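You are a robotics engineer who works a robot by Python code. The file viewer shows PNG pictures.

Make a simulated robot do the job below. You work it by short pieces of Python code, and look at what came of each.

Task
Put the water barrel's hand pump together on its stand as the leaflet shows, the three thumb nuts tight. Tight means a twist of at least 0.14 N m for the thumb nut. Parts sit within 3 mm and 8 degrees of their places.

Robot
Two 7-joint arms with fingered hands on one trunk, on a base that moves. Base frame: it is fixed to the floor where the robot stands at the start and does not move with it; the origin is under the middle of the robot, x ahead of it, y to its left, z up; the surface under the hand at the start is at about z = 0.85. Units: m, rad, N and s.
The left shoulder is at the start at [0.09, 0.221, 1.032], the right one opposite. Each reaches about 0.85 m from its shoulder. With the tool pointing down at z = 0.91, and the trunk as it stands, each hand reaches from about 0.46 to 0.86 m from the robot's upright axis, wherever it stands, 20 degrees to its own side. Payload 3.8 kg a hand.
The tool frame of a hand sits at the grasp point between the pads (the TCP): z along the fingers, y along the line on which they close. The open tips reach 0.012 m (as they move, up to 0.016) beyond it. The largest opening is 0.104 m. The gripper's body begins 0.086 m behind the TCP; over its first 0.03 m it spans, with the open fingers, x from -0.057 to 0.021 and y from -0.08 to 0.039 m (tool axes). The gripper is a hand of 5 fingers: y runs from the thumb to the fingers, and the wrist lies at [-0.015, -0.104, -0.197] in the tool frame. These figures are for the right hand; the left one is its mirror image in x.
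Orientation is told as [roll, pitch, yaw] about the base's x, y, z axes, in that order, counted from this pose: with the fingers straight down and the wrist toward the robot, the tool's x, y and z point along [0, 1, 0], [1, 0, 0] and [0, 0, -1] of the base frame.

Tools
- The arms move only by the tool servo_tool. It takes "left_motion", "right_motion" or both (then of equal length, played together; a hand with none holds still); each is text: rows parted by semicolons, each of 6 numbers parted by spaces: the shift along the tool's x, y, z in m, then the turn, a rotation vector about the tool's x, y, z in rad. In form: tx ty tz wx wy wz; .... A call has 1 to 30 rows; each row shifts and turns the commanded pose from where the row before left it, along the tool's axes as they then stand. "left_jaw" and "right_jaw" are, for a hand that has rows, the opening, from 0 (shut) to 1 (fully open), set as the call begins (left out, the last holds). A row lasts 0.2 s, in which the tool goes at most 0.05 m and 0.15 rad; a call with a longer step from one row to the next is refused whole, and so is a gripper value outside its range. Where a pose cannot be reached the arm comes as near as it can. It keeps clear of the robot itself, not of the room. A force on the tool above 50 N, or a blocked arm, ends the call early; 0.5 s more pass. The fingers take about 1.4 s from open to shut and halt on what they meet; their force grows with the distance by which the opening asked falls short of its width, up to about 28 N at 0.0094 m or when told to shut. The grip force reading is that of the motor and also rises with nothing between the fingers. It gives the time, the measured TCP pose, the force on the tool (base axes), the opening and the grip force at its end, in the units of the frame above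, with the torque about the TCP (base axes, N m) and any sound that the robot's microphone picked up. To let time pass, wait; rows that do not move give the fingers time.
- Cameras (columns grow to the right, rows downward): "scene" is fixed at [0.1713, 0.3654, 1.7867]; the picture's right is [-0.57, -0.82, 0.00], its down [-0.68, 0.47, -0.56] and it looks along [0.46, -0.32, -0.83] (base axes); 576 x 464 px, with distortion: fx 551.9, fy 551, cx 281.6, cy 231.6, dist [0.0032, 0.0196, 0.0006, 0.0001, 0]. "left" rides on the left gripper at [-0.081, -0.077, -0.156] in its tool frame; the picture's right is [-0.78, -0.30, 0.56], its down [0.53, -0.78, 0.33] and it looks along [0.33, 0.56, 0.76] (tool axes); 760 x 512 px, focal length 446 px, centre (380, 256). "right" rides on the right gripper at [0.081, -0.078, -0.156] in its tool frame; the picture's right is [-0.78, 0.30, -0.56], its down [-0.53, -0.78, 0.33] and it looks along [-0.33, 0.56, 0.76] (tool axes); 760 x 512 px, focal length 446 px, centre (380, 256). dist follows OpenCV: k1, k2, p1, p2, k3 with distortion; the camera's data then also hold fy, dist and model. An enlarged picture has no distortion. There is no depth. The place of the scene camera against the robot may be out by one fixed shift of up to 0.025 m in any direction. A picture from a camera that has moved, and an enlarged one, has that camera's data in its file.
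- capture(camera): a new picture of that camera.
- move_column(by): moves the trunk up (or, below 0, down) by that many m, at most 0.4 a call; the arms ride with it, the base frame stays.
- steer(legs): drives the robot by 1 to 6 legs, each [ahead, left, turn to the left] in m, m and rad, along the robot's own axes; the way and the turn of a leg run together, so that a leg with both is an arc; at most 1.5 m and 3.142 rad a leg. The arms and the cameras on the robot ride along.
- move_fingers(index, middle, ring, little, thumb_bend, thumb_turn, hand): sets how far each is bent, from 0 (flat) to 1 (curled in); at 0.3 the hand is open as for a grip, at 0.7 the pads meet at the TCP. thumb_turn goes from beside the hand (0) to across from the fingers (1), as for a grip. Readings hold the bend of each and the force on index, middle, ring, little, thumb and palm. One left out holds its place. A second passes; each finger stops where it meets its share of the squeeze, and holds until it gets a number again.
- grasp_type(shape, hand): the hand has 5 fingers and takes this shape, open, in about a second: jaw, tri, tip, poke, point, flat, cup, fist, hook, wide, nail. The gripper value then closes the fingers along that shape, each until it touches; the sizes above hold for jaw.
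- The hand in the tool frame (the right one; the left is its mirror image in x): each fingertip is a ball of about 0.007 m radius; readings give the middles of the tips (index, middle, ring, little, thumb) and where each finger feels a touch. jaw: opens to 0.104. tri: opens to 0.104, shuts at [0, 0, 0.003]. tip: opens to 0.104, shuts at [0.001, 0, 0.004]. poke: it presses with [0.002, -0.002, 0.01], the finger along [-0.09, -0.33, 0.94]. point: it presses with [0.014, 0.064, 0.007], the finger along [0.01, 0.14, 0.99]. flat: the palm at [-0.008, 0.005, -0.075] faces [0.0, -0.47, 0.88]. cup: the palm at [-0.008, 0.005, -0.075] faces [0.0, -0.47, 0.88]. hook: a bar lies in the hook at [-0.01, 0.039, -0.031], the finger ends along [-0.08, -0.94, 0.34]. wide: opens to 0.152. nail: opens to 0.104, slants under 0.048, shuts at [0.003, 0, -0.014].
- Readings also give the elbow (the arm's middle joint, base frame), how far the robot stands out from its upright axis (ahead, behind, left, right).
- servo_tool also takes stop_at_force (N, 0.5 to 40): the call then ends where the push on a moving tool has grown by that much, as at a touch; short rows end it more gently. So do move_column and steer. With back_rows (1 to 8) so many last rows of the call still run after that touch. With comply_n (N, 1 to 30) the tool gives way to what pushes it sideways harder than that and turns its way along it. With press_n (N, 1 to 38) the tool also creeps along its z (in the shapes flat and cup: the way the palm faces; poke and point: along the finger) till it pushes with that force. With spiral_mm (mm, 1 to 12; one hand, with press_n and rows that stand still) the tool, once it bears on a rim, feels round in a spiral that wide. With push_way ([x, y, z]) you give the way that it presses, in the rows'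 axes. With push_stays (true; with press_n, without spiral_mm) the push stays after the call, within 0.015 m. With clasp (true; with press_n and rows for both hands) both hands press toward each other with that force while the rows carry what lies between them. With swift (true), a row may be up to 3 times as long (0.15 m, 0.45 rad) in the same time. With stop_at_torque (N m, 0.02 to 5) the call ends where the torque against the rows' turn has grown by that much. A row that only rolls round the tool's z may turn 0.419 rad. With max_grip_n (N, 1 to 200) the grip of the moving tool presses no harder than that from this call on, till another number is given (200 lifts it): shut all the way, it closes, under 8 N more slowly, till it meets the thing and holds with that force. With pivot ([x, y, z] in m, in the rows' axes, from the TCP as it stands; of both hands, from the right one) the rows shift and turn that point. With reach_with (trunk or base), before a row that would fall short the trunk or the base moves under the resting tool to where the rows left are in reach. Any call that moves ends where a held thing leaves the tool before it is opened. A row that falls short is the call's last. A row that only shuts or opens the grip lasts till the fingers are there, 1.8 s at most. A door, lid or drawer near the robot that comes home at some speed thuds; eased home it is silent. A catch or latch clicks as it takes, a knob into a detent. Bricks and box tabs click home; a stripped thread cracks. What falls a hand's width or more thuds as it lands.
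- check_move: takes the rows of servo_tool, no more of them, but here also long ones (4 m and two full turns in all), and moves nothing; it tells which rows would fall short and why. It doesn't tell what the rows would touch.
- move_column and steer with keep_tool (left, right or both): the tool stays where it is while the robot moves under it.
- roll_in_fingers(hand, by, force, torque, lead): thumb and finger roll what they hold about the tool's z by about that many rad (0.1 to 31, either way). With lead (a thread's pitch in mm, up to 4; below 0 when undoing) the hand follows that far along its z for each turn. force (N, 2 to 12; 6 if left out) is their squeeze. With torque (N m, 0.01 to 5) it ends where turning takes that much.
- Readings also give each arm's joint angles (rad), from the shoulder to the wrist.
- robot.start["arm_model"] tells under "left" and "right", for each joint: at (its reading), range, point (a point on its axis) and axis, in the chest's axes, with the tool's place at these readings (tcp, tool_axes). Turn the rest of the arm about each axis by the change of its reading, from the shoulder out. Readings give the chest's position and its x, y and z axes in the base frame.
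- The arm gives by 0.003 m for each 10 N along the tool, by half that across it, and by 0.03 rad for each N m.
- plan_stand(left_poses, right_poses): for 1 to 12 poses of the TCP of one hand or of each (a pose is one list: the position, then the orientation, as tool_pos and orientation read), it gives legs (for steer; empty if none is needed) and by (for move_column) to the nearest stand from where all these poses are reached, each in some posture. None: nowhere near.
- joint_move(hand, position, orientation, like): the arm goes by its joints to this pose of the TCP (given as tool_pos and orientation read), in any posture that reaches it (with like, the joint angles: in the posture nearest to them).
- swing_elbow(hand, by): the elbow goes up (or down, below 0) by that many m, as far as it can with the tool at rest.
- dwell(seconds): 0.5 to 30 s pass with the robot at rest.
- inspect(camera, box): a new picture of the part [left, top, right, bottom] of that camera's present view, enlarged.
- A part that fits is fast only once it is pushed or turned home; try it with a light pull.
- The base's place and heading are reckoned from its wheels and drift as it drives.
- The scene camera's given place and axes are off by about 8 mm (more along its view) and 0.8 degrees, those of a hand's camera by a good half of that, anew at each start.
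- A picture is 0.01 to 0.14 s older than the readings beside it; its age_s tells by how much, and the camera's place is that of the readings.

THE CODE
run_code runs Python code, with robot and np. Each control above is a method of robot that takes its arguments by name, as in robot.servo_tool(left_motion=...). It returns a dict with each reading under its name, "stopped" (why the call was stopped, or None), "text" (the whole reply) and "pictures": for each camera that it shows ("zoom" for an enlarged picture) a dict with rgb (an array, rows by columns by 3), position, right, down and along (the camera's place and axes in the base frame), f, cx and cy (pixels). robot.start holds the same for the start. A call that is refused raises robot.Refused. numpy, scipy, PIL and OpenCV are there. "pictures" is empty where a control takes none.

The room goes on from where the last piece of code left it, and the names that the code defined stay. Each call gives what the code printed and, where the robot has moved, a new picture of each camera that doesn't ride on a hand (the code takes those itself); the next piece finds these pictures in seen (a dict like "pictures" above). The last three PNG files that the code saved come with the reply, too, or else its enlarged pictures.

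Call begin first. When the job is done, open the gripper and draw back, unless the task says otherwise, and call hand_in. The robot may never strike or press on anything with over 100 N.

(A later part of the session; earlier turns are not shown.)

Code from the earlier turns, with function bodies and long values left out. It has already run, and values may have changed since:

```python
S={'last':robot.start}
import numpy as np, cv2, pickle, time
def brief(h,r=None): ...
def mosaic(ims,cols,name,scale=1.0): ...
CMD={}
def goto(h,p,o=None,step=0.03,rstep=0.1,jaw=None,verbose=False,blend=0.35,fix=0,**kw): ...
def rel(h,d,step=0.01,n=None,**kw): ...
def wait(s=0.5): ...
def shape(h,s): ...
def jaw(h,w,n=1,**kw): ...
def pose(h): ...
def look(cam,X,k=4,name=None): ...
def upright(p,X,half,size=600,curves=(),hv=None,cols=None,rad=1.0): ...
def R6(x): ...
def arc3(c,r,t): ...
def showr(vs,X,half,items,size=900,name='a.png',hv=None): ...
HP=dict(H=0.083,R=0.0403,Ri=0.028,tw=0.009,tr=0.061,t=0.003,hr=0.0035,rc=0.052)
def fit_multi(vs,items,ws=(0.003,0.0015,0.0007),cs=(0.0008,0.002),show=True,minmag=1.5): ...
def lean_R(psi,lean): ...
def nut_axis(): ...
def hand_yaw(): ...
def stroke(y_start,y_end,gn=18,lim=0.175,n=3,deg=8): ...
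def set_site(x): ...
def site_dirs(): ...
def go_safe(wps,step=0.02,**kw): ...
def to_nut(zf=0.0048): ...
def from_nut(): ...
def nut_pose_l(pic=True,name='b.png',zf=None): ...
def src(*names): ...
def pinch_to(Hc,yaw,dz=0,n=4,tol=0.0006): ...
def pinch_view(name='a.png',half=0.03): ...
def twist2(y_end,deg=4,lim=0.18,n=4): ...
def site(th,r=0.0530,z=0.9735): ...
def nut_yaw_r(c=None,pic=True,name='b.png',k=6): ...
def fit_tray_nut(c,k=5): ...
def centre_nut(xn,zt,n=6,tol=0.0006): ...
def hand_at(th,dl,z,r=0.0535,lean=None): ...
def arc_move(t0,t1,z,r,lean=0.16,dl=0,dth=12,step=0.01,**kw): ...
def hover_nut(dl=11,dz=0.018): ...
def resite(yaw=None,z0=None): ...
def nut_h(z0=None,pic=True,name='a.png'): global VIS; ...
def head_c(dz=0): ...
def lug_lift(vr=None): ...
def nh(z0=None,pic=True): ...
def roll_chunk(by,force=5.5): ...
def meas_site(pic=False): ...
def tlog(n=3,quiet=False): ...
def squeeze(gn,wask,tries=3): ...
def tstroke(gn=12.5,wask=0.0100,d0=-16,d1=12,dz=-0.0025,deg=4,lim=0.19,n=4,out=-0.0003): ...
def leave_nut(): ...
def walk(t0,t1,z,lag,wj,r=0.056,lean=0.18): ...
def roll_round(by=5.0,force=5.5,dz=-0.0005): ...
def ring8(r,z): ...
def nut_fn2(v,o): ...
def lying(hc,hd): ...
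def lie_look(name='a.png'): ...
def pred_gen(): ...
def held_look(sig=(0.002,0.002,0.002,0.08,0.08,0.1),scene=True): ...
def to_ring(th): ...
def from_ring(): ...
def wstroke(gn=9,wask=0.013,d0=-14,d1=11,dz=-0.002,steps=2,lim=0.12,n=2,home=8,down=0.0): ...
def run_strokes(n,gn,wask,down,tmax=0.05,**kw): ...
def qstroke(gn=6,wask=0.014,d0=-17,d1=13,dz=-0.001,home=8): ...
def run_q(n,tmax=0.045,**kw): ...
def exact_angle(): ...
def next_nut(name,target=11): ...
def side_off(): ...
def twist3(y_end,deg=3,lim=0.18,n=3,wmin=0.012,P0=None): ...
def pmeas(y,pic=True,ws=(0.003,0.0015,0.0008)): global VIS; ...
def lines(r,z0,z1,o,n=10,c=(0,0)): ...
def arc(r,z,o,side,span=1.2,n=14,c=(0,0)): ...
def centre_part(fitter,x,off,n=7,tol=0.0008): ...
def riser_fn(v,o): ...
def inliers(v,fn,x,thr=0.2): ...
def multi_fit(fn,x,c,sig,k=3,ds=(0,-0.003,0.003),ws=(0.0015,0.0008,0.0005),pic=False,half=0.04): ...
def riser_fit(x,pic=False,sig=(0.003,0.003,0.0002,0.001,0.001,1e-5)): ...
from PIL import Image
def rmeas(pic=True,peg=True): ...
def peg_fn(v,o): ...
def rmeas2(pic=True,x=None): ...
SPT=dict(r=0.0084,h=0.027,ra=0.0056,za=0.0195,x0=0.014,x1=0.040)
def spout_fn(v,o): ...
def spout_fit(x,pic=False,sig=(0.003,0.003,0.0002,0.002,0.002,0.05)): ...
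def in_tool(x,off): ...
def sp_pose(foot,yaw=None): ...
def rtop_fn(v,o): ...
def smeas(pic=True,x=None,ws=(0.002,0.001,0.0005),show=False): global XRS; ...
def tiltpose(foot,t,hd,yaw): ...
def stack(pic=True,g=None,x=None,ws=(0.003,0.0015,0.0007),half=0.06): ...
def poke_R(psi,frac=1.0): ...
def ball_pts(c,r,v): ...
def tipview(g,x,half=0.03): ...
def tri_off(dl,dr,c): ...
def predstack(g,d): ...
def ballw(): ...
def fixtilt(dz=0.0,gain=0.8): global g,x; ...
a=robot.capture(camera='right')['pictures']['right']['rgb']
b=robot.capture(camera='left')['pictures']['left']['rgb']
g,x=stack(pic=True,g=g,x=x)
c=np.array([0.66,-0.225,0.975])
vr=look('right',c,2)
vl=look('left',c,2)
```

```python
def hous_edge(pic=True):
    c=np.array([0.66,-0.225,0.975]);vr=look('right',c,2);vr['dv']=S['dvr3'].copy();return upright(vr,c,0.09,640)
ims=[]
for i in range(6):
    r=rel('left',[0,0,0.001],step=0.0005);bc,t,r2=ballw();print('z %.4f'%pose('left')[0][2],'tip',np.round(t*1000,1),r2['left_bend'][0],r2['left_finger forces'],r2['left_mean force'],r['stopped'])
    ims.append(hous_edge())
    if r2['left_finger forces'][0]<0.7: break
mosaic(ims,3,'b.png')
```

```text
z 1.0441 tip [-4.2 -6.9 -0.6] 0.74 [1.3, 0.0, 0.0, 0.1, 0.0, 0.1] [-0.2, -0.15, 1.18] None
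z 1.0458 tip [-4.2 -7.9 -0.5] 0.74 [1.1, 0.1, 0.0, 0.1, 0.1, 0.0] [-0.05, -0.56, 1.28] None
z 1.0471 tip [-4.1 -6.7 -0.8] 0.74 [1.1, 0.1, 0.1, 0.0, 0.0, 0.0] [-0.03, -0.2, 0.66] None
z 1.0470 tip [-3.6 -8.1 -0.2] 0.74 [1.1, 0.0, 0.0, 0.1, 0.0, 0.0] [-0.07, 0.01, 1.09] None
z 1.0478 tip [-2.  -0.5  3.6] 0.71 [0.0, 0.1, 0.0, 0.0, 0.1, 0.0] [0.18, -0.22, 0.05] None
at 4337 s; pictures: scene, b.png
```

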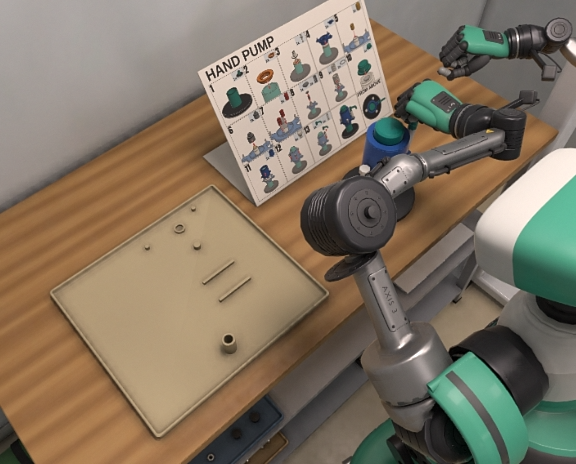

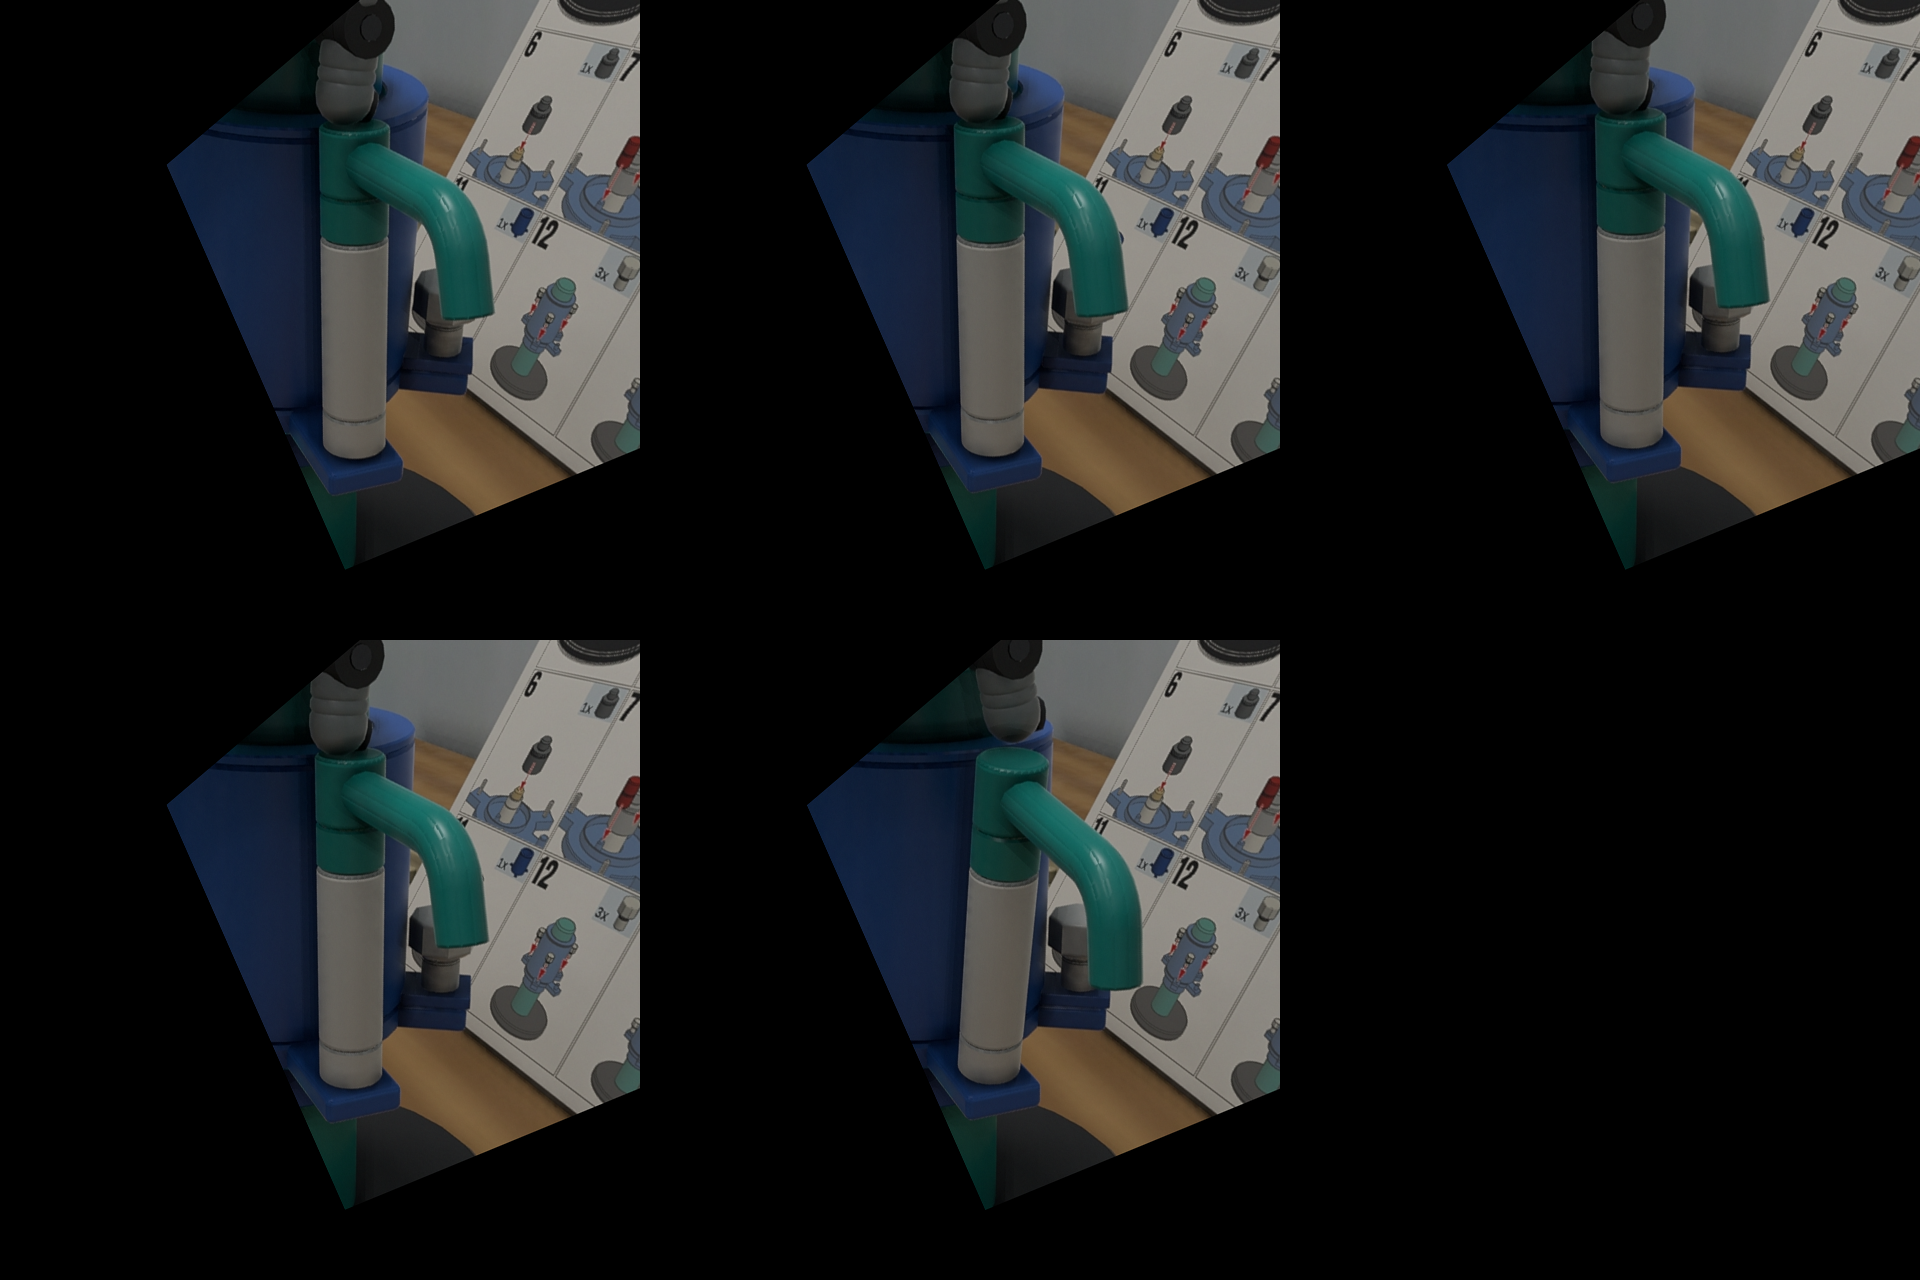

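```python
p,R=CMD['left'];RP2=lean_R(0.08,-0.08)
ok=go_safe([(p+[0,0,0.025],R),(np.array([0.663,-0.259,1.072]),RP2)],step=0.006,rstep=0.06,stop_at_force=2);print(ok)
shape('left','tip');jaw('left',0.0,max_grip_n=15);r=wait(1.0);print(brief('left'),r['left_fingertips'][0],r['left_fingertips'][4])
print(HP)
LAW=dict(w=0.0105,r=0.072,t=0.0075)
def body_fn(v,o):
    """pump frame: x along the long arm, z=0 the plate's top"""
    az=np.arctan2(o[1],o[0]);out=[('sil',lines(0.0403,0.012,0.078,o,14))]
    out.append(('top',arc3([0,0,0.083],0.0400,az+np.linspace(np.pi-1.5,np.pi+1.5,24))))
    w,r,t=LAW['w'],LAW['r'],LAW['t'];s=np.sign(o[1]);xs=np.linspace(0.044,r-0.002,10);ys=np.linspace(-w+0.002,w-0.002,8)
    out.append(('la',(np.c_[xs,0*xs+s*w,0*xs-t],np.tile([1.,0,0],(10,1)))));out.append(('lae',(np.c_[0*ys+r,ys,0*ys-t],np.tile([0,1.,0],(8,1)))))
    out.append(('bot',arc3([0,0,0.0],0.0405,az+np.linspace(-1.0,1.0,16))))
    return out
XBD=np.r_[0.6584,-0.1850,0.9505,0,0,np.radians(-87)]
c=np.array([0.66,-0.235,0.995]);vl=look('left',c,1.8);vr=look('right',c,2);vl['dv']=np.zeros(6);vr['dv']=S['dvr3'].copy()
g=tiltpose(np.array([0.6612,-0.2465,0.9518]),0.138,np.radians(-80),0);x=tiltpose(g[:3]+R6(g)@[0,0,0.0595],0.138,np.radians(-80),np.radians(-84))
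g,x=fit_multi([vl,vr],[(rtop_fn,g,(0.002,0.002,0.001,0.05,0.05,1e-5)),(spout_fn,x,(0.003,0.003,0.002,0.08,0.08,0.08))],ws=(0.003,0.0015,0.0007),show=False);print(g,x,np.degrees(x[5]))
showr([vl,vr],c,0.075,[(body_fn,XBD),(rtop_fn,g),(spout_fn,x)],950)
```

```text
True
left pos [ 0.6655 -0.262   1.0721] rpy [0.078 0.004 0.081] F [-0.3, 0.2, -0.6] T [-0.01, 0.0, 0.03] w 0.0000 grip 15.7 ff [0.0, 0.1, 0.1, 0.1, 0.0, 0.1] stop=None [-0.0013, 0.0054, 0.0039] [0.0009, -0.0034, 0.0028]
{'H': 0.083, 'R': 0.0403, 'Ri': 0.028, 'tw': 0.009, 'tr': 0.061, 't': 0.004, 'hr': 0.0035, 'rc': 0.052}
[ 0.6609 -0.247   0.9521  0.145   0.0061 -0.    ] [ 0.6614 -0.2555  1.0129  0.1496  0.0034 -1.4947] -85.63955677092797
at 4349 s; pictures: scene, a.png
```

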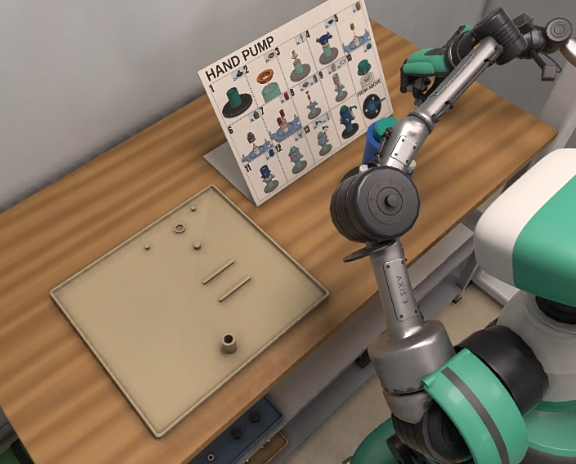

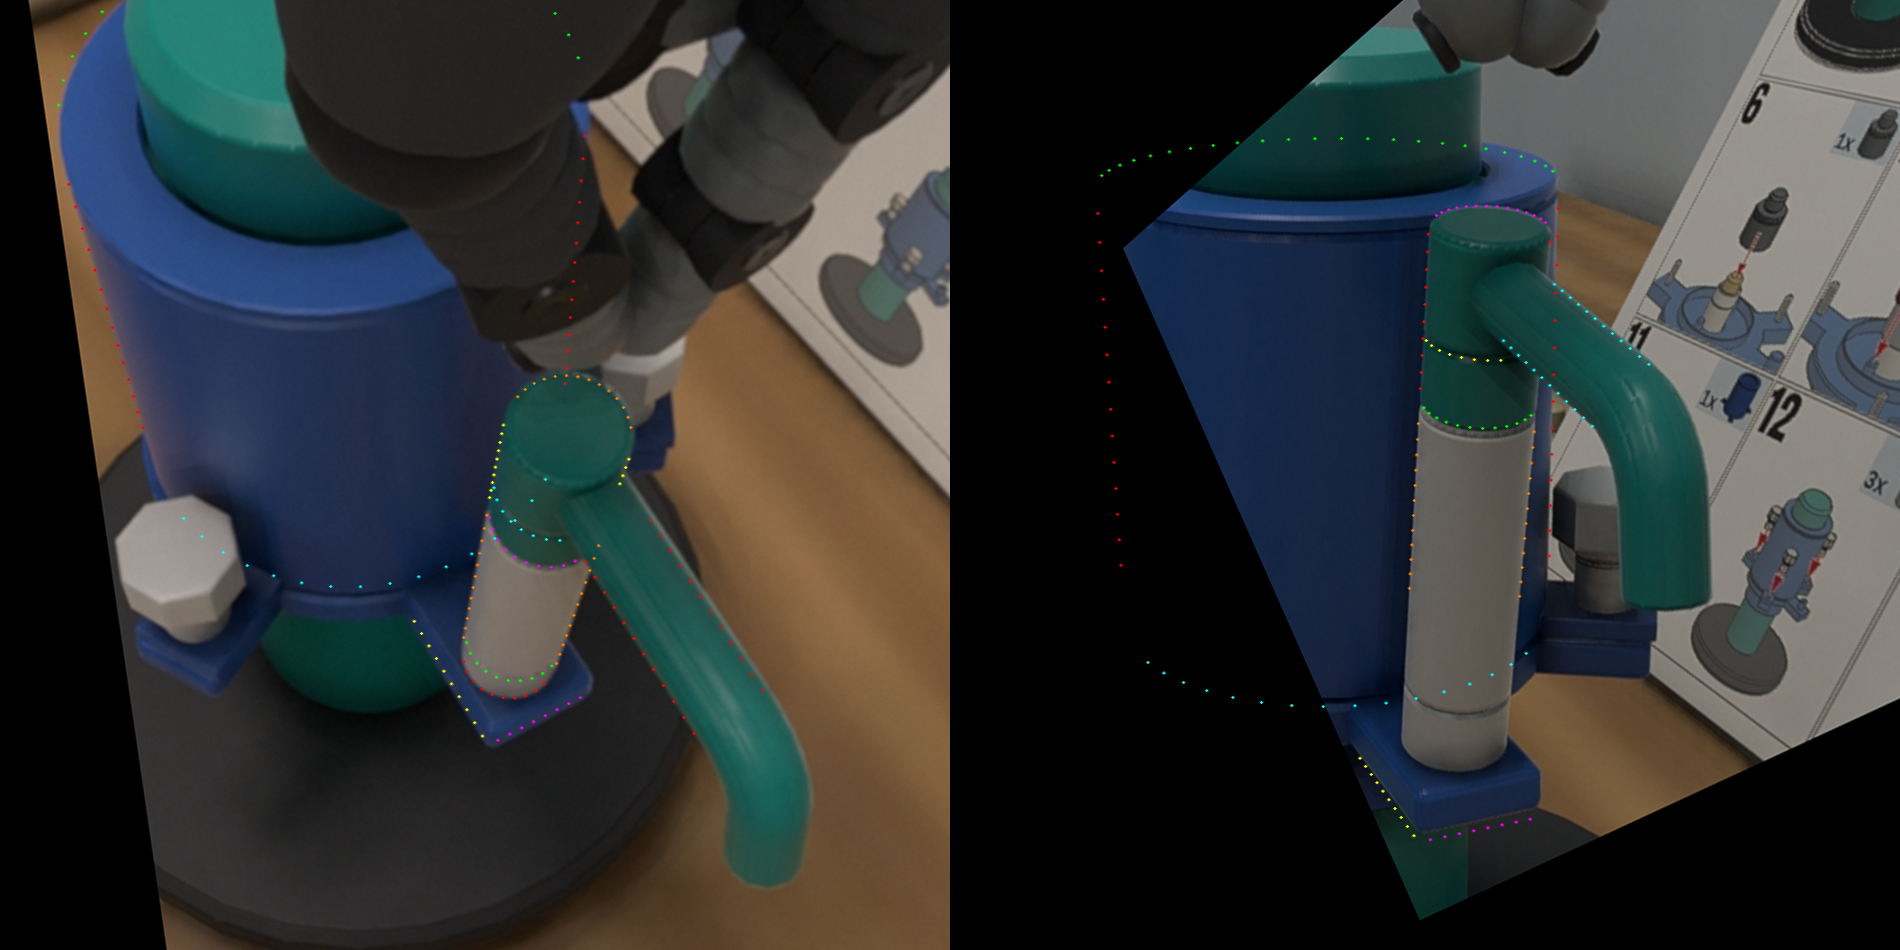

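```python
LAW=dict(w=0.0102,r=0.0722,t=0.0060)
def body_fn(v,o):
    az=np.arctan2(o[1],o[0]);P,T=lines(0.0403,0.018,0.076,o,14);u=np.array([-np.sin(az),np.cos(az),0]);right=(P@u)>0
    out=[]
    if v['cam']=='left':
        out.append(('sil',(P[~right],T[~right])))
        out.append(('top',arc3([0,0,0.083],0.0400,az+np.linspace(-2.3,-1.4,10))))
        out.append(('topn',arc3([0,0,0.0827],0.0399,az+np.linspace(-1.2,0.1,12))))
        out.append(('bot',arc3([0,0,0.0],0.0405,az+np.linspace(-0.35,0.25,8))))
    else:
        k=right&(P[:,2]<0.05);out.append(('sil',(P[k],T[k])))
        out.append(('top',arc3([0,0,0.083],0.0400,az+np.linspace(1.75,2.3,8))))
        out.append(('topn',arc3([0,0,0.0827],0.0399,az+np.linspace(-0.6,0.25,10))))
    w,r,t=LAW['w'],LAW['r'],LAW['t'];s=np.sign(o[1]);xs=np.linspace(0.048,r-0.002,10);ys=np.linspace(-w+0.002,w-0.002,8)
    out.append(('la',(np.c_[xs,0*xs+s*w,0*xs-t],np.tile([1.,0,0],(10,1)))));out.append(('lae',(np.c_[0*ys+r,ys,0*ys-t],np.tile([0,1.,0],(8,1)))))
    xs=np.linspace(0.066,r-0.001,5);out.append(('laf',(np.c_[xs,0*xs-s*w,0*xs-0.0003],np.tile([1.,0,0],(5,1)))))
    return out
def full(b,g,x,pic=True,ws=(0.003,0.0015,0.0007),show=False):
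    c=np.array([0.66,-0.235,0.995]);vl=look('left',c,1.8);vr=look('right',c,2);vl['dv']=np.zeros(6);vr['dv']=S['dvr3'].copy();S['gap']=0.0
    b,g,x=fit_multi([vl,vr],[(body_fn,b.copy(),(0.002,0.002,0.001,0.04,0.04,0.04)),(rtop_fn,g.copy(),(0.002,0.002,0.001,0.05,0.05,1e-5)),(spout_fn,x.copy(),(0.003,0.003,0.002,0.05,0.05,0.05))],ws=ws,show=show)
    print('body',np.round(b[:5],4),'yaw %.1f'%np.degrees(b[5]),'| riser',np.round(g[:5],4),'| spout',np.round(x[:5],4),'yaw %.1f'%np.degrees(x[5]),'| rel tilt',np.round(g[3:5]-b[3:5],3),'inl',[int(inliers(v,f,y)) for f,y in ((body_fn,b),(rtop_fn,g),(spout_fn,x)) for v in (vl,vr)])
    if pic: showr([vl,vr],c,0.075,[(body_fn,b),(rtop_fn,g),(spout_fn,x)],950)
    S['vl'],S['vr']=vl,vr
    return b,g,x
b,g,x=full(XBD,g,x,show=True)
```

```text
l 0 sil:0.19(14) top:0.08(10) topn:0.07(12) bot:0.19(8) la:0.27(10) lae:0.87(1) laf:0.67(3)
l 1 body:0.15(23) foot:0.07(10) groove:0.25(5)
l 2 body:0.06(13) foot:0.19(8) groove:0.19(7) top:0.14(12) arm:0.11(20)
r 0 sil:0.31(4) top:0.07(8) topn:0.07(10) la:0.41(10) lae:0.06(5)
r 1 body:0.07(24)
r 2 body:0.03(11) foot:0.57(12) groove:0.06(4) top:0.08(14) arm:0.24(23)
left dv [ 0.8 -0.1  0.3  0.1  1.  -0.3]
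right dv [-0.3 -1.1  0.5  0.9 -0.2  1.1]
body [ 0.6582 -0.1874  0.9514 -0.0013 -0.0028] yaw -87.9 | riser [ 0.6609 -0.2466  0.952   0.1425  0.0095] | spout [ 0.6616 -0.2546  1.0124  0.1489  0.0064] yaw -85.7 | rel tilt [0.144 0.012] inl [37, 26, 30, 23, 34, 36]
at 4349 s; pictures: a.png
```

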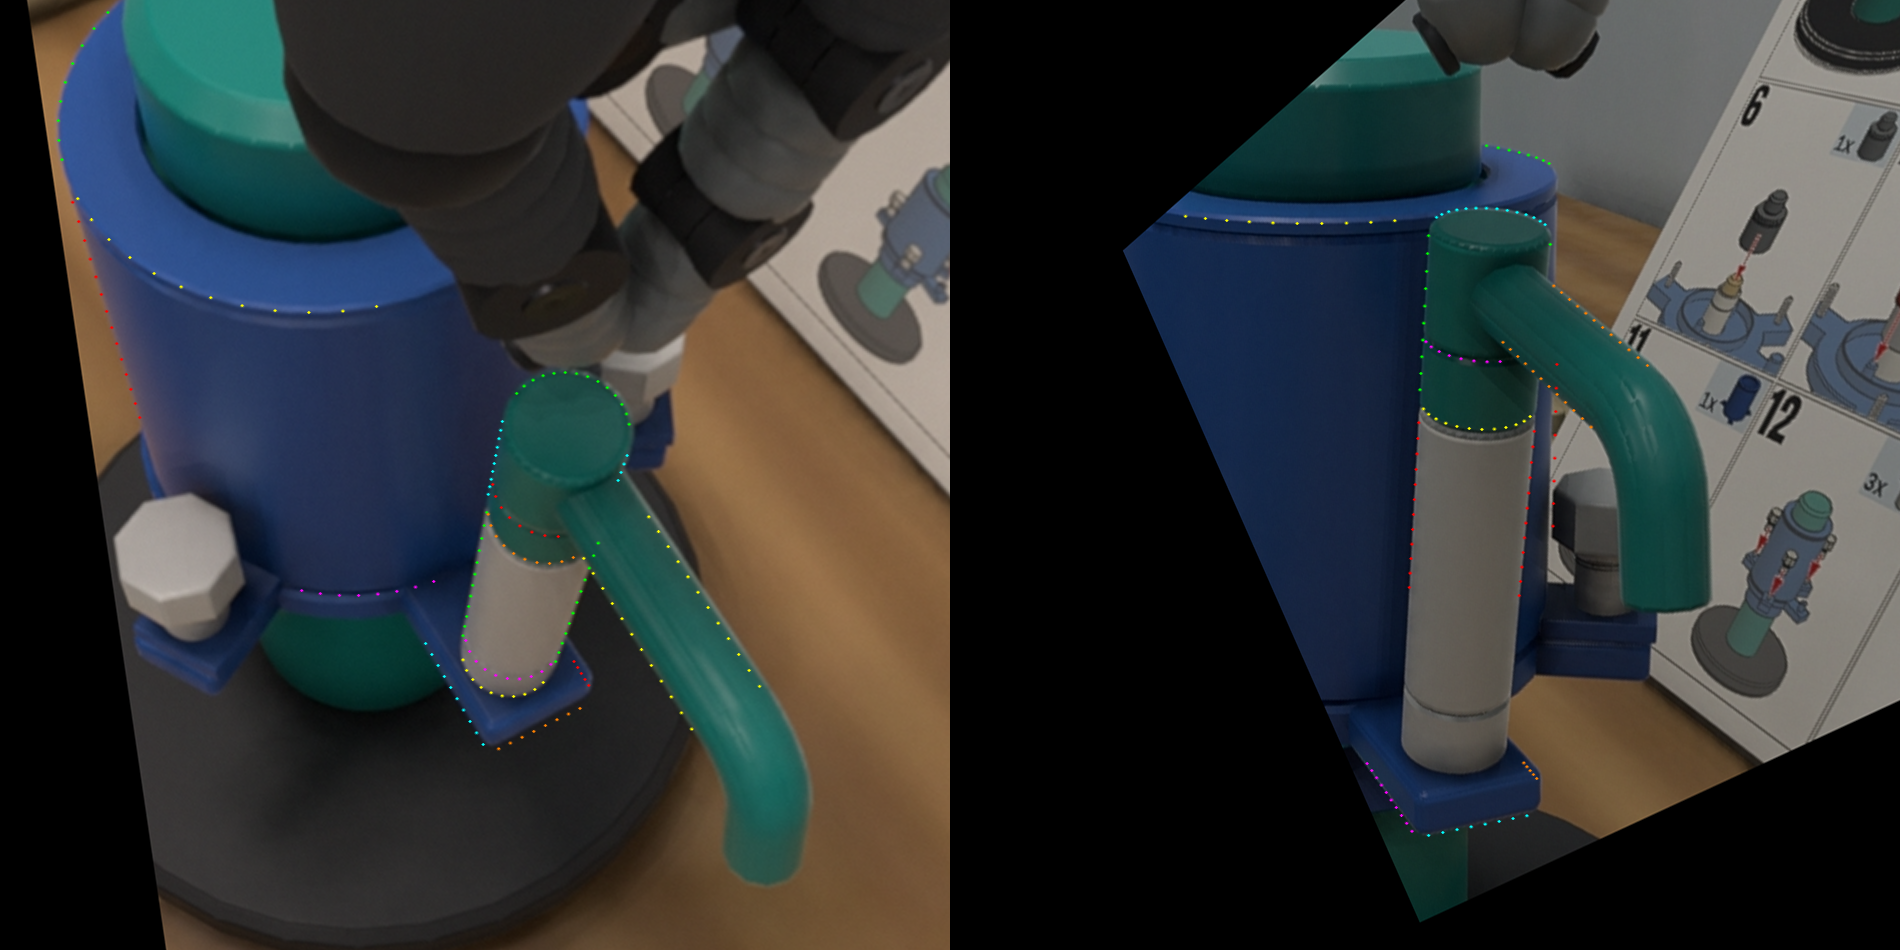

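```python
LAW['r']=0.0712
TOPT=x[:3]+R6(x)@[0,0,SPT['h']];MID=np.array([0,0.0007,0.0034]);print(TOPT)
tg=TOPT+[0,0.0003,0.0075+0.005]
goto('left',tg-RP2@MID,RP2,step=0.003,stop_at_force=1.5);wait()
for i in range(4):
    b,g,x=full(b,g,x,pic=False,ws=(0.002,0.001,0.0006));p,R=pose('left');tp=x[:3]+R6(x)@[0,0,SPT['h']];e=tp+[0,0.0003,0.0125]-(p+R@MID);print(np.round(e*1000,1))
    if np.linalg.norm(e[:2])<0.0012 or i==3: break
    rel('left',e*0.8,step=0.002,stop_at_force=1.5);wait()
mosaic([upright(look(cn,tp,5),tp,0.025,800) for cn in ('left','right')],2,'b.png')
```

```text
[ 0.6618 -0.2587  1.0396]
body [ 0.6579 -0.188   0.9518  0.0036 -0.0031] yaw -87.8 | riser [ 0.6606 -0.247   0.9519  0.1428  0.007 ] | spout [ 0.6612 -0.2553  1.0121  0.1434  0.0035] yaw -85.5 | rel tilt [0.139 0.01 ] inl [41, 16, 30, 24, 32, 33]
[-0.8 -1.4  0. ]
body [ 0.6584 -0.1882  0.9517  0.0049 -0.0045] yaw -88.0 | riser [ 0.661  -0.2473  0.952   0.1448  0.0058] | spout [ 0.6617 -0.2554  1.0118  0.1351  0.    ] yaw -85.8 | rel tilt [0.14 0.01] inl [34, 17, 35, 24, 28, 36]
[0.5 2.1 1.1]
body [ 0.6585 -0.1886  0.9519  0.0032 -0.0034] yaw -88.0 | riser [ 0.6613 -0.2475  0.9519  0.1443  0.0075] | spout [ 0.662  -0.2555  1.0119  0.1254  0.0084] yaw -86.4 | rel tilt [0.141 0.011] inl [34, 17, 28, 24, 30, 33]
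[ 0.8  0.5 -0.8]
at 4354 s; pictures: scene, b.png
```

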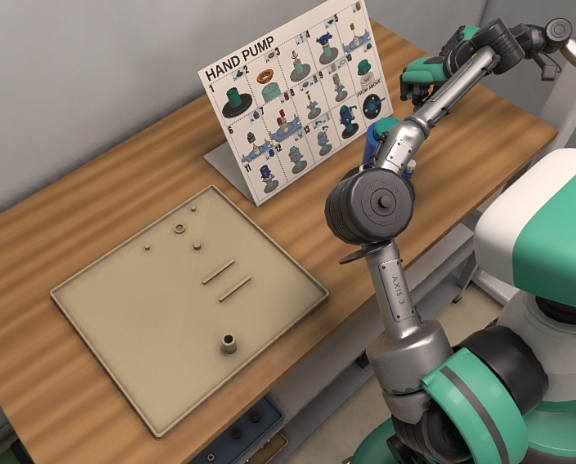

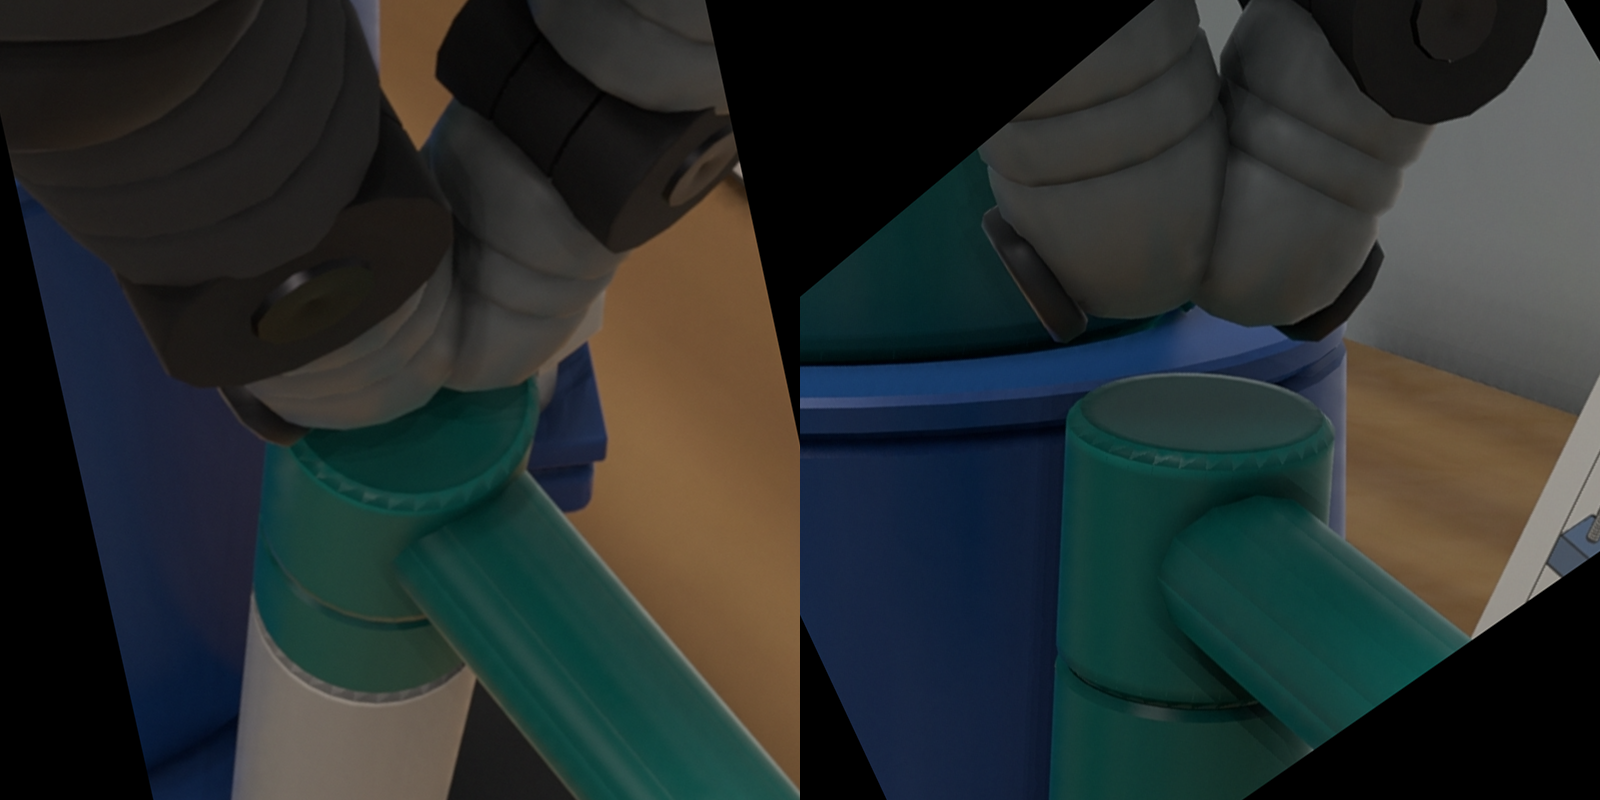

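```python
r=rel('left',[0.0005,0.0003,-0.005],step=0.001,stop_at_force=1.2);wait()
def ff():
    r=wait();return r['left_finger forces'],r['left_mean force']
print(r['stopped'],ff())
for i in range(6):
    r=rel('left',[0,0.0003,-0.0012],step=0.0006,stop_at_force=1.5);f,F=ff();print('z %.4f'%pose('left')[0][2],f,F,r['stopped'])
    b,g,x=full(b,g,x,pic=True,ws=(0.003,0.0015,0.0007))
    if f[0]+f[4]>1.7 or F[2]>1.9: break
```

```text
None ([0.0, 0.0, 0.0, 0.1, 0.0, 0.0], [-0.14, -0.04, -0.33])
z 1.0499 [0.0, 0.0, 0.0, 0.1, 0.0, 0.0] [0.12, 0.0, 0.42] None
body [ 0.6587 -0.188   0.9519  0.0018 -0.0041] yaw -87.8 | riser [ 0.6615 -0.247   0.9519  0.1452  0.0115] | spout [ 0.6624 -0.2551  1.0118  0.1253  0.0168] yaw -86.3 | rel tilt [0.143 0.016] inl [40, 18, 28, 24, 28, 34]
z 1.0485 [0.0, 0.1, 0.1, 0.0, 0.1, 0.0] [0.2, -0.13, 0.88] None
body [ 0.659  -0.1874  0.9523  0.0358 -0.0013] yaw -88.3 | riser [ 0.6611 -0.2471  0.9515  0.1197  0.0169] | spout [ 0.6623 -0.2534  1.0097  0.1016  0.018 ] yaw -86.6 | rel tilt [0.084 0.018] inl [41, 20, 21, 18, 27, 34]
z 1.0480 [0.0, 0.0, 0.1, 0.0, 0.1, 0.0] [-0.32, 0.11, 0.83] None
body [ 0.6592 -0.1872  0.9523  0.0453  0.0004] yaw -88.8 | riser [ 0.6607 -0.2474  0.9515  0.1035  0.0243] | spout [ 0.6622 -0.253   1.009   0.0925  0.0185] yaw -87.2 | rel tilt [0.058 0.024] inl [37, 18, 23, 15, 29, 31]
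z 1.0472 [0.1, 0.0, 0.1, 0.0, 0.0, 0.0] [0.34, -0.53, 0.96] None
body [ 0.6586 -0.1877  0.9531  0.0786  0.0042] yaw -88.9 | riser [ 0.6596 -0.2482  0.9511  0.0958  0.016 ] | spout [ 0.6607 -0.253   1.008   0.092   0.0059] yaw -86.9 | rel tilt [0.017 0.012] inl [34, 16, 24, 23, 24, 30]
z 1.0455 [0.0, 0.0, 0.0, 0.1, 0.0, 0.0] [0.02, 0.0, 1.26] None
body [ 0.6584 -0.1888  0.9534  0.0994  0.0135] yaw -88.9 | riser [ 0.6592 -0.2493  0.9505  0.0823  0.0306] | spout [ 0.6611 -0.2535  1.007   0.0787  0.0245] yaw -87.3 | rel tilt [-0.017  0.017] inl [31, 15, 27, 23, 33, 24]
z 1.0454 [0.1, 0.0, 0.0, 0.1, 0.1, 0.0] [0.16, -0.42, 1.44] stopped in row 3 (left hand): the force on the tool changed by as much as was asked; the commanded pose now lies on the row's line, as far along as the tool got
body [ 0.6585 -0.189   0.9536  0.1085  0.0092] yaw -89.1 | riser [ 0.659  -0.2499  0.9503  0.076   0.0291] | spout [ 0.6607 -0.2539  1.0067  0.0773  0.0221] yaw -87.4 | rel tilt [-0.032  0.02 ] inl [33, 18, 28, 23, 34, 25]
at 4365 s; pictures: scene, a.png
```

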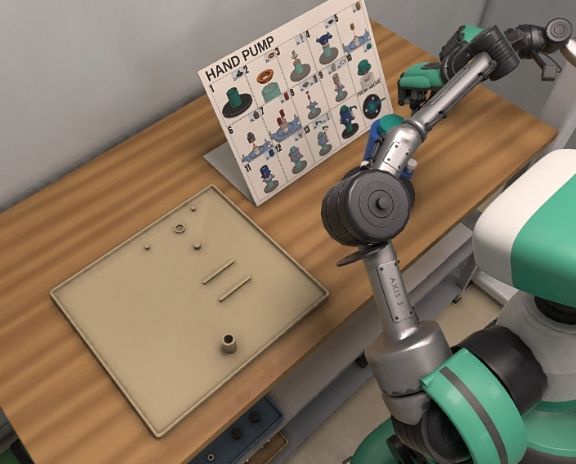

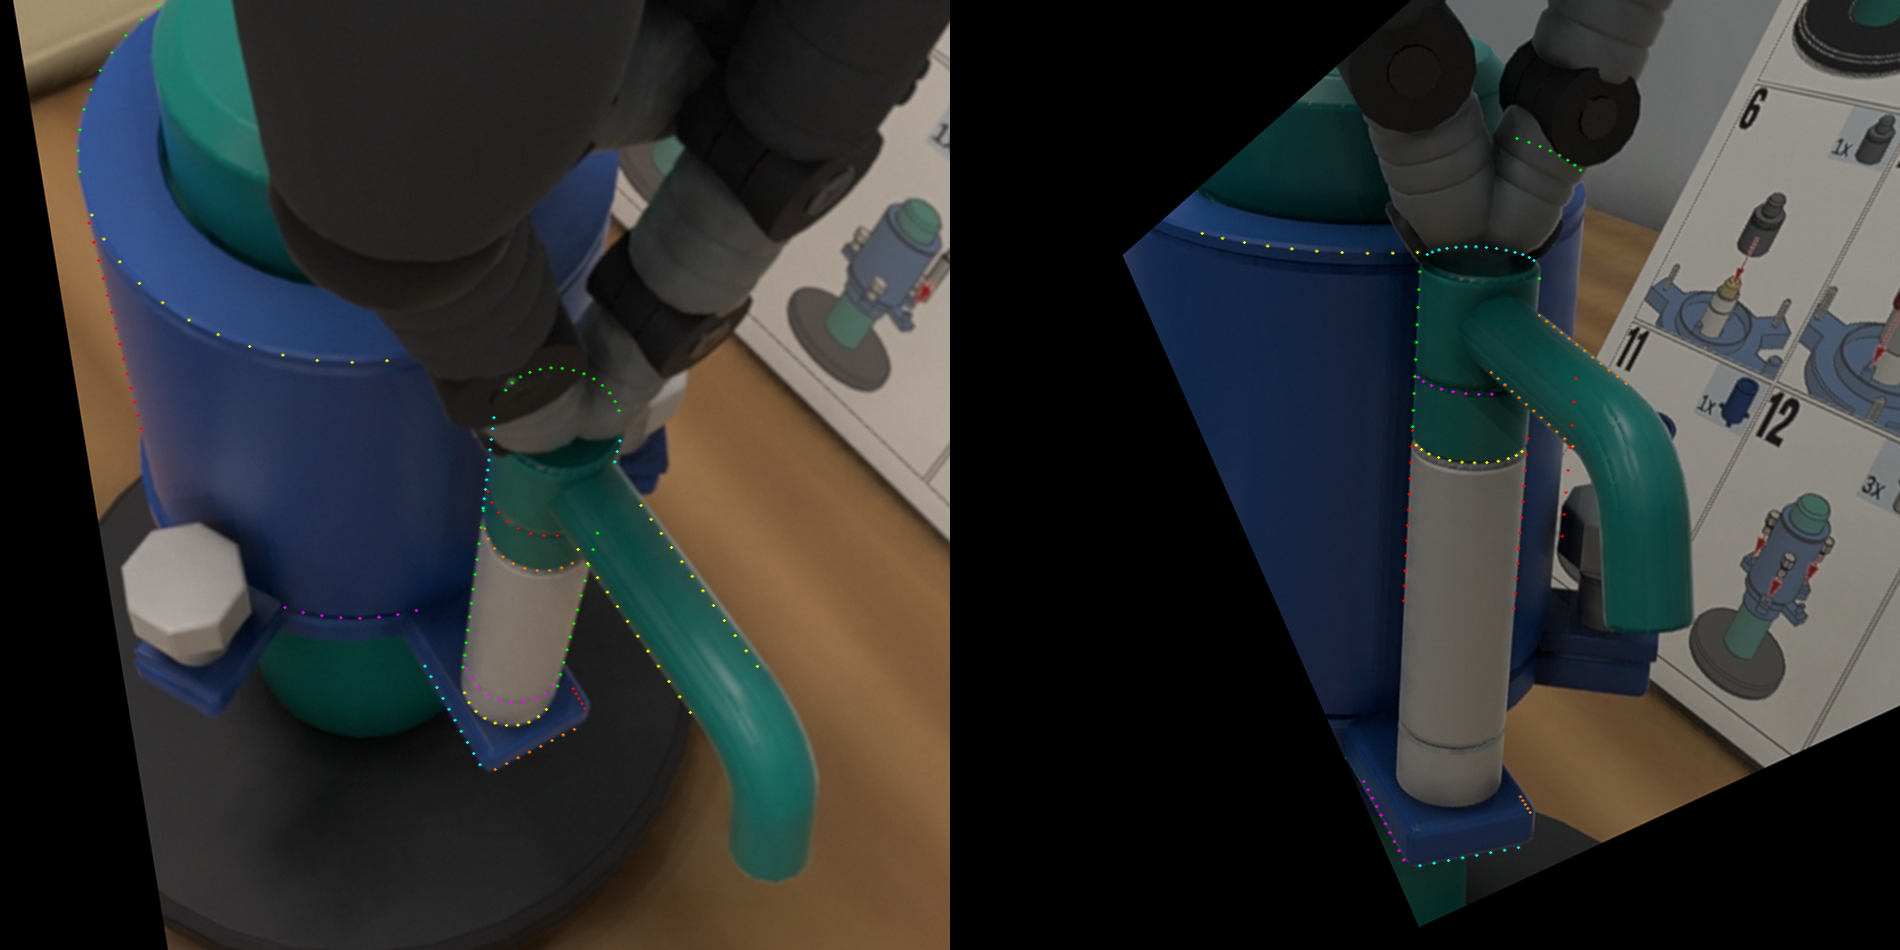

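```python
def square(gain=0.9,dz=0.0):
    global b,g,x
    t=0.6*g[3:5]+0.4*x[3:5]-b[3:5];d=np.array([-t[1]*0.088*gain,t[0]*0.088*gain,dz]);d[2]+=d[1]*b[3]
    r=rel('left',d,step=0.0008,stop_at_force=4);f,F=ff();print('z %.4f'%pose('left')[0][2],np.round(d*1000,1),F,r['stopped']);b,g,x=full(b,g,x,pic=True);return F,r
F,r=square()
for i in range(5):
    F,r=square(gain=0.5,dz=-0.0006)
    if F[2]>5 or 'snap' in r['text']: break
```

```text
z 1.0452 [-1.4 -2.5 -0.3] [0.49, -0.19, 0.61] None
body [ 0.6583 -0.1887  0.9534  0.1031  0.0028] yaw -89.4 | riser [ 0.6587 -0.249   0.9503  0.1003  0.0264] | spout [ 0.66   -0.2549  1.0067  0.0992  0.0155] yaw -87.8 | rel tilt [-0.003  0.024] inl [33, 19, 29, 19, 32, 26]
z 1.0450 [-0.8 -0.1 -0.6] [0.18, -0.32, 1.45] None
body [ 0.6582 -0.1892  0.9535  0.1224  0.001 ] yaw -88.4 | riser [ 0.658  -0.2505  0.9503  0.0736  0.0347] | spout [ 0.6591 -0.2561  1.0062  0.113   0.0055] yaw -87.9 | rel tilt [-0.049  0.034] inl [34, 21, 29, 14, 30, 35]
z 1.0443 [-1.  -1.5 -0.8] [0.19, 0.05, 0.76] None
body [ 0.6586 -0.1887  0.9536  0.1222  0.0006] yaw -88.9 | riser [ 0.6582 -0.2499  0.9503  0.1203  0.0147] | spout [ 0.6588 -0.257   1.0063  0.1439 -0.0025] yaw -87.7 | rel tilt [-0.002  0.014] inl [33, 19, 23, 19, 32, 33]
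z 1.0444 [-0.3  0.3 -0.6] [0.01, -0.41, 1.23] None
body [ 0.6589 -0.1894  0.9542  0.144  -0.0023] yaw -88.5 | riser [ 0.658  -0.2506  0.9498  0.1349  0.0099] | spout [ 0.659  -0.2568  1.0052  0.1348  0.004 ] yaw -87.8 | rel tilt [-0.009  0.012] inl [31, 23, 30, 24, 29, 35]
z 1.0437 [-0.4 -0.4 -0.7] [0.21, -0.31, 1.08] None
body [ 0.6591 -0.1895  0.9541  0.1468 -0.006 ] yaw -89.3 | riser [ 0.6579 -0.2506  0.9497  0.1288  0.0096] | spout [ 0.6586 -0.2572  1.0046  0.1263 -0.0035] yaw -88.5 | rel tilt [-0.018  0.016] inl [34, 17, 30, 18, 32, 24]
z 1.0436 [-0.5 -0.8 -0.7] [0.25, -0.34, 1.38] None
body [ 0.659  -0.1895  0.9542  0.1525 -0.0043] yaw -89.3 | riser [ 0.6577 -0.2507  0.9496  0.1197  0.0174] | spout [ 0.6584 -0.2576  1.0048  0.1246  0.0017] yaw -88.9 | rel tilt [-0.033  0.022] inl [35, 16, 29, 17, 26, 35]
at 4373 s; pictures: scene, a.png
```

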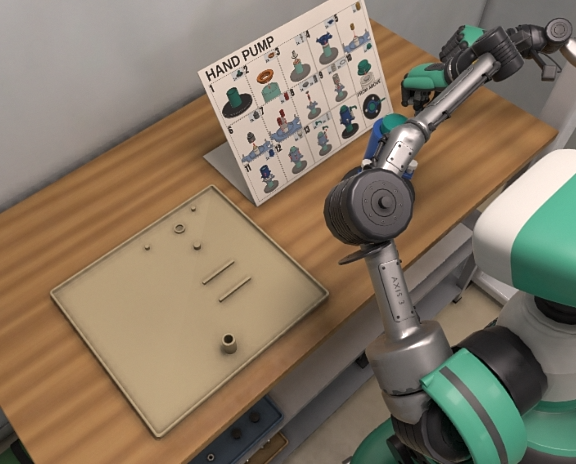

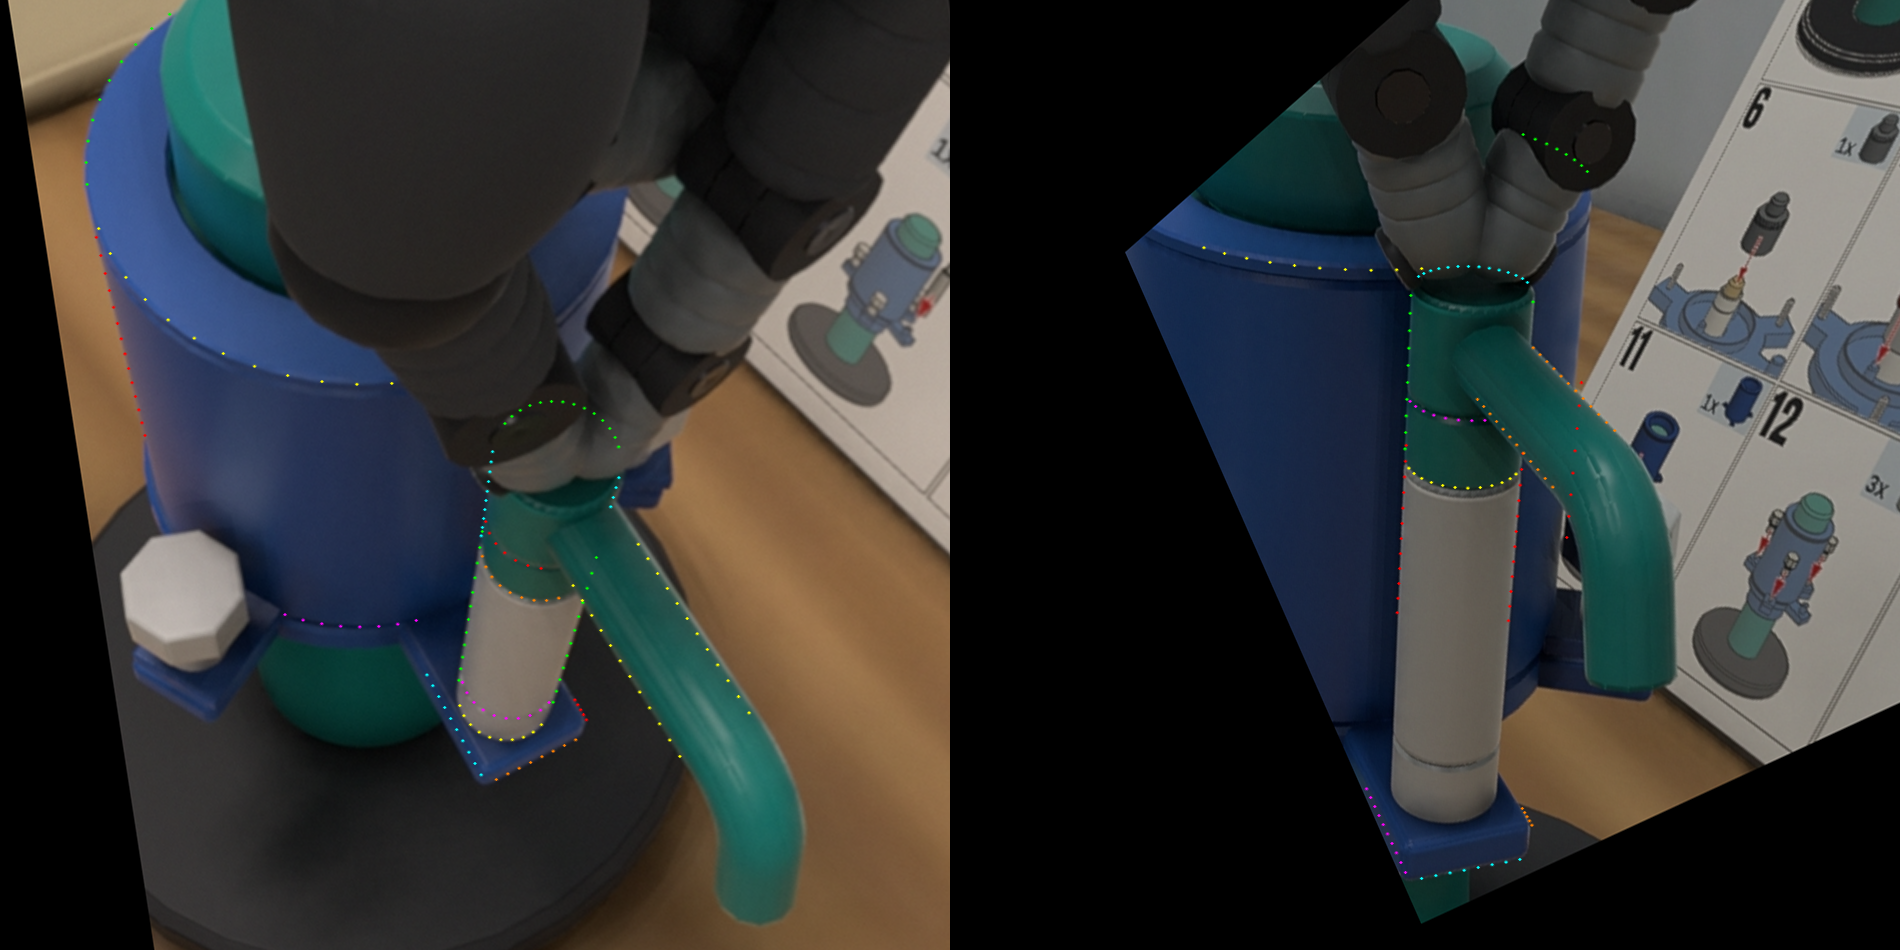

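```python
for i in range(5):
    r=rel('left',[0.0002,0.0005,0.0018],step=0.0006);f,F=ff();print('z %.4f'%pose('left')[0][2],F)
    b[3]=max(b[3]-0.035,0);b[2]-=0.0007;b[1]+=0.0004;g[2]+=0.0005;x[2]+=0.0016
    b,g,x=full(b,g,x,pic=False)
r=rel('left',[0,0,0.015],step=0.003);wait()
b,g,x=full(b,g,x,pic=True)
```

```text
z 1.0433 [-0.02, 0.1, 0.91]
body [ 0.6588 -0.19    0.9542  0.1399  0.    ] yaw -89.9 | riser [ 0.6569 -0.2511  0.9497  0.1105  0.0231] | spout [ 0.658  -0.2577  1.0055  0.1174  0.0121] yaw -89.7 | rel tilt [-0.029  0.023] inl [36, 18, 28, 20, 28, 33]
z 1.0458 [-0.02, -0.01, 0.82]
body [ 0.6586 -0.1893  0.9535  0.1036 -0.0018] yaw -90.4 | riser [ 0.6568 -0.2499  0.95    0.1308  0.0156] | spout [ 0.6576 -0.2573  1.0074  0.1194  0.0134] yaw -89.9 | rel tilt [0.027 0.017] inl [28, 21, 24, 22, 31, 31]
z 1.0471 [0.06, -0.01, 1.11]
body [ 0.6591 -0.1894  0.9531  0.0665 -0.0026] yaw -91.6 | riser [ 0.6569 -0.2486  0.9507  0.1286  0.0174] | spout [ 0.6579 -0.2563  1.0092  0.1112  0.0229] yaw -90.4 | rel tilt [0.062 0.02 ] inl [29, 23, 31, 23, 31, 32]
z 1.0499 [0.2, -0.23, 0.54]
body [ 0.6594 -0.1874  0.9524  0.0037 -0.0072] yaw -91.9 | riser [ 0.6558 -0.2487  0.95    0.1085  0.0372] | spout [ 0.6588 -0.2531  1.0119  0.1229  0.0262] yaw -89.0 | rel tilt [0.105 0.044] inl [40, 18, 29, 24, 22, 25]
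z 1.0509 [0.51, 0.13, 0.23]
body [ 0.6594 -0.1875  0.9519  0.0021 -0.0075] yaw -92.1 | riser [ 0.6557 -0.2483  0.9496  0.1081  0.0366] | spout [ 0.6584 -0.2538  1.012   0.1187  0.02  ] yaw -89.5 | rel tilt [0.106 0.044] inl [36, 20, 26, 20, 23, 23]
body [ 0.6586 -0.1873  0.9517 -0.0017 -0.0049] yaw -91.4 | riser [ 0.6555 -0.2484  0.9486  0.0911  0.0472] | spout [ 0.6583 -0.2543  1.0126  0.1342  0.0212] yaw -89.3 | rel tilt [0.093 0.052] inl [37, 25, 27, 17, 36, 37]
at 4382 s; pictures: scene, a.png
```

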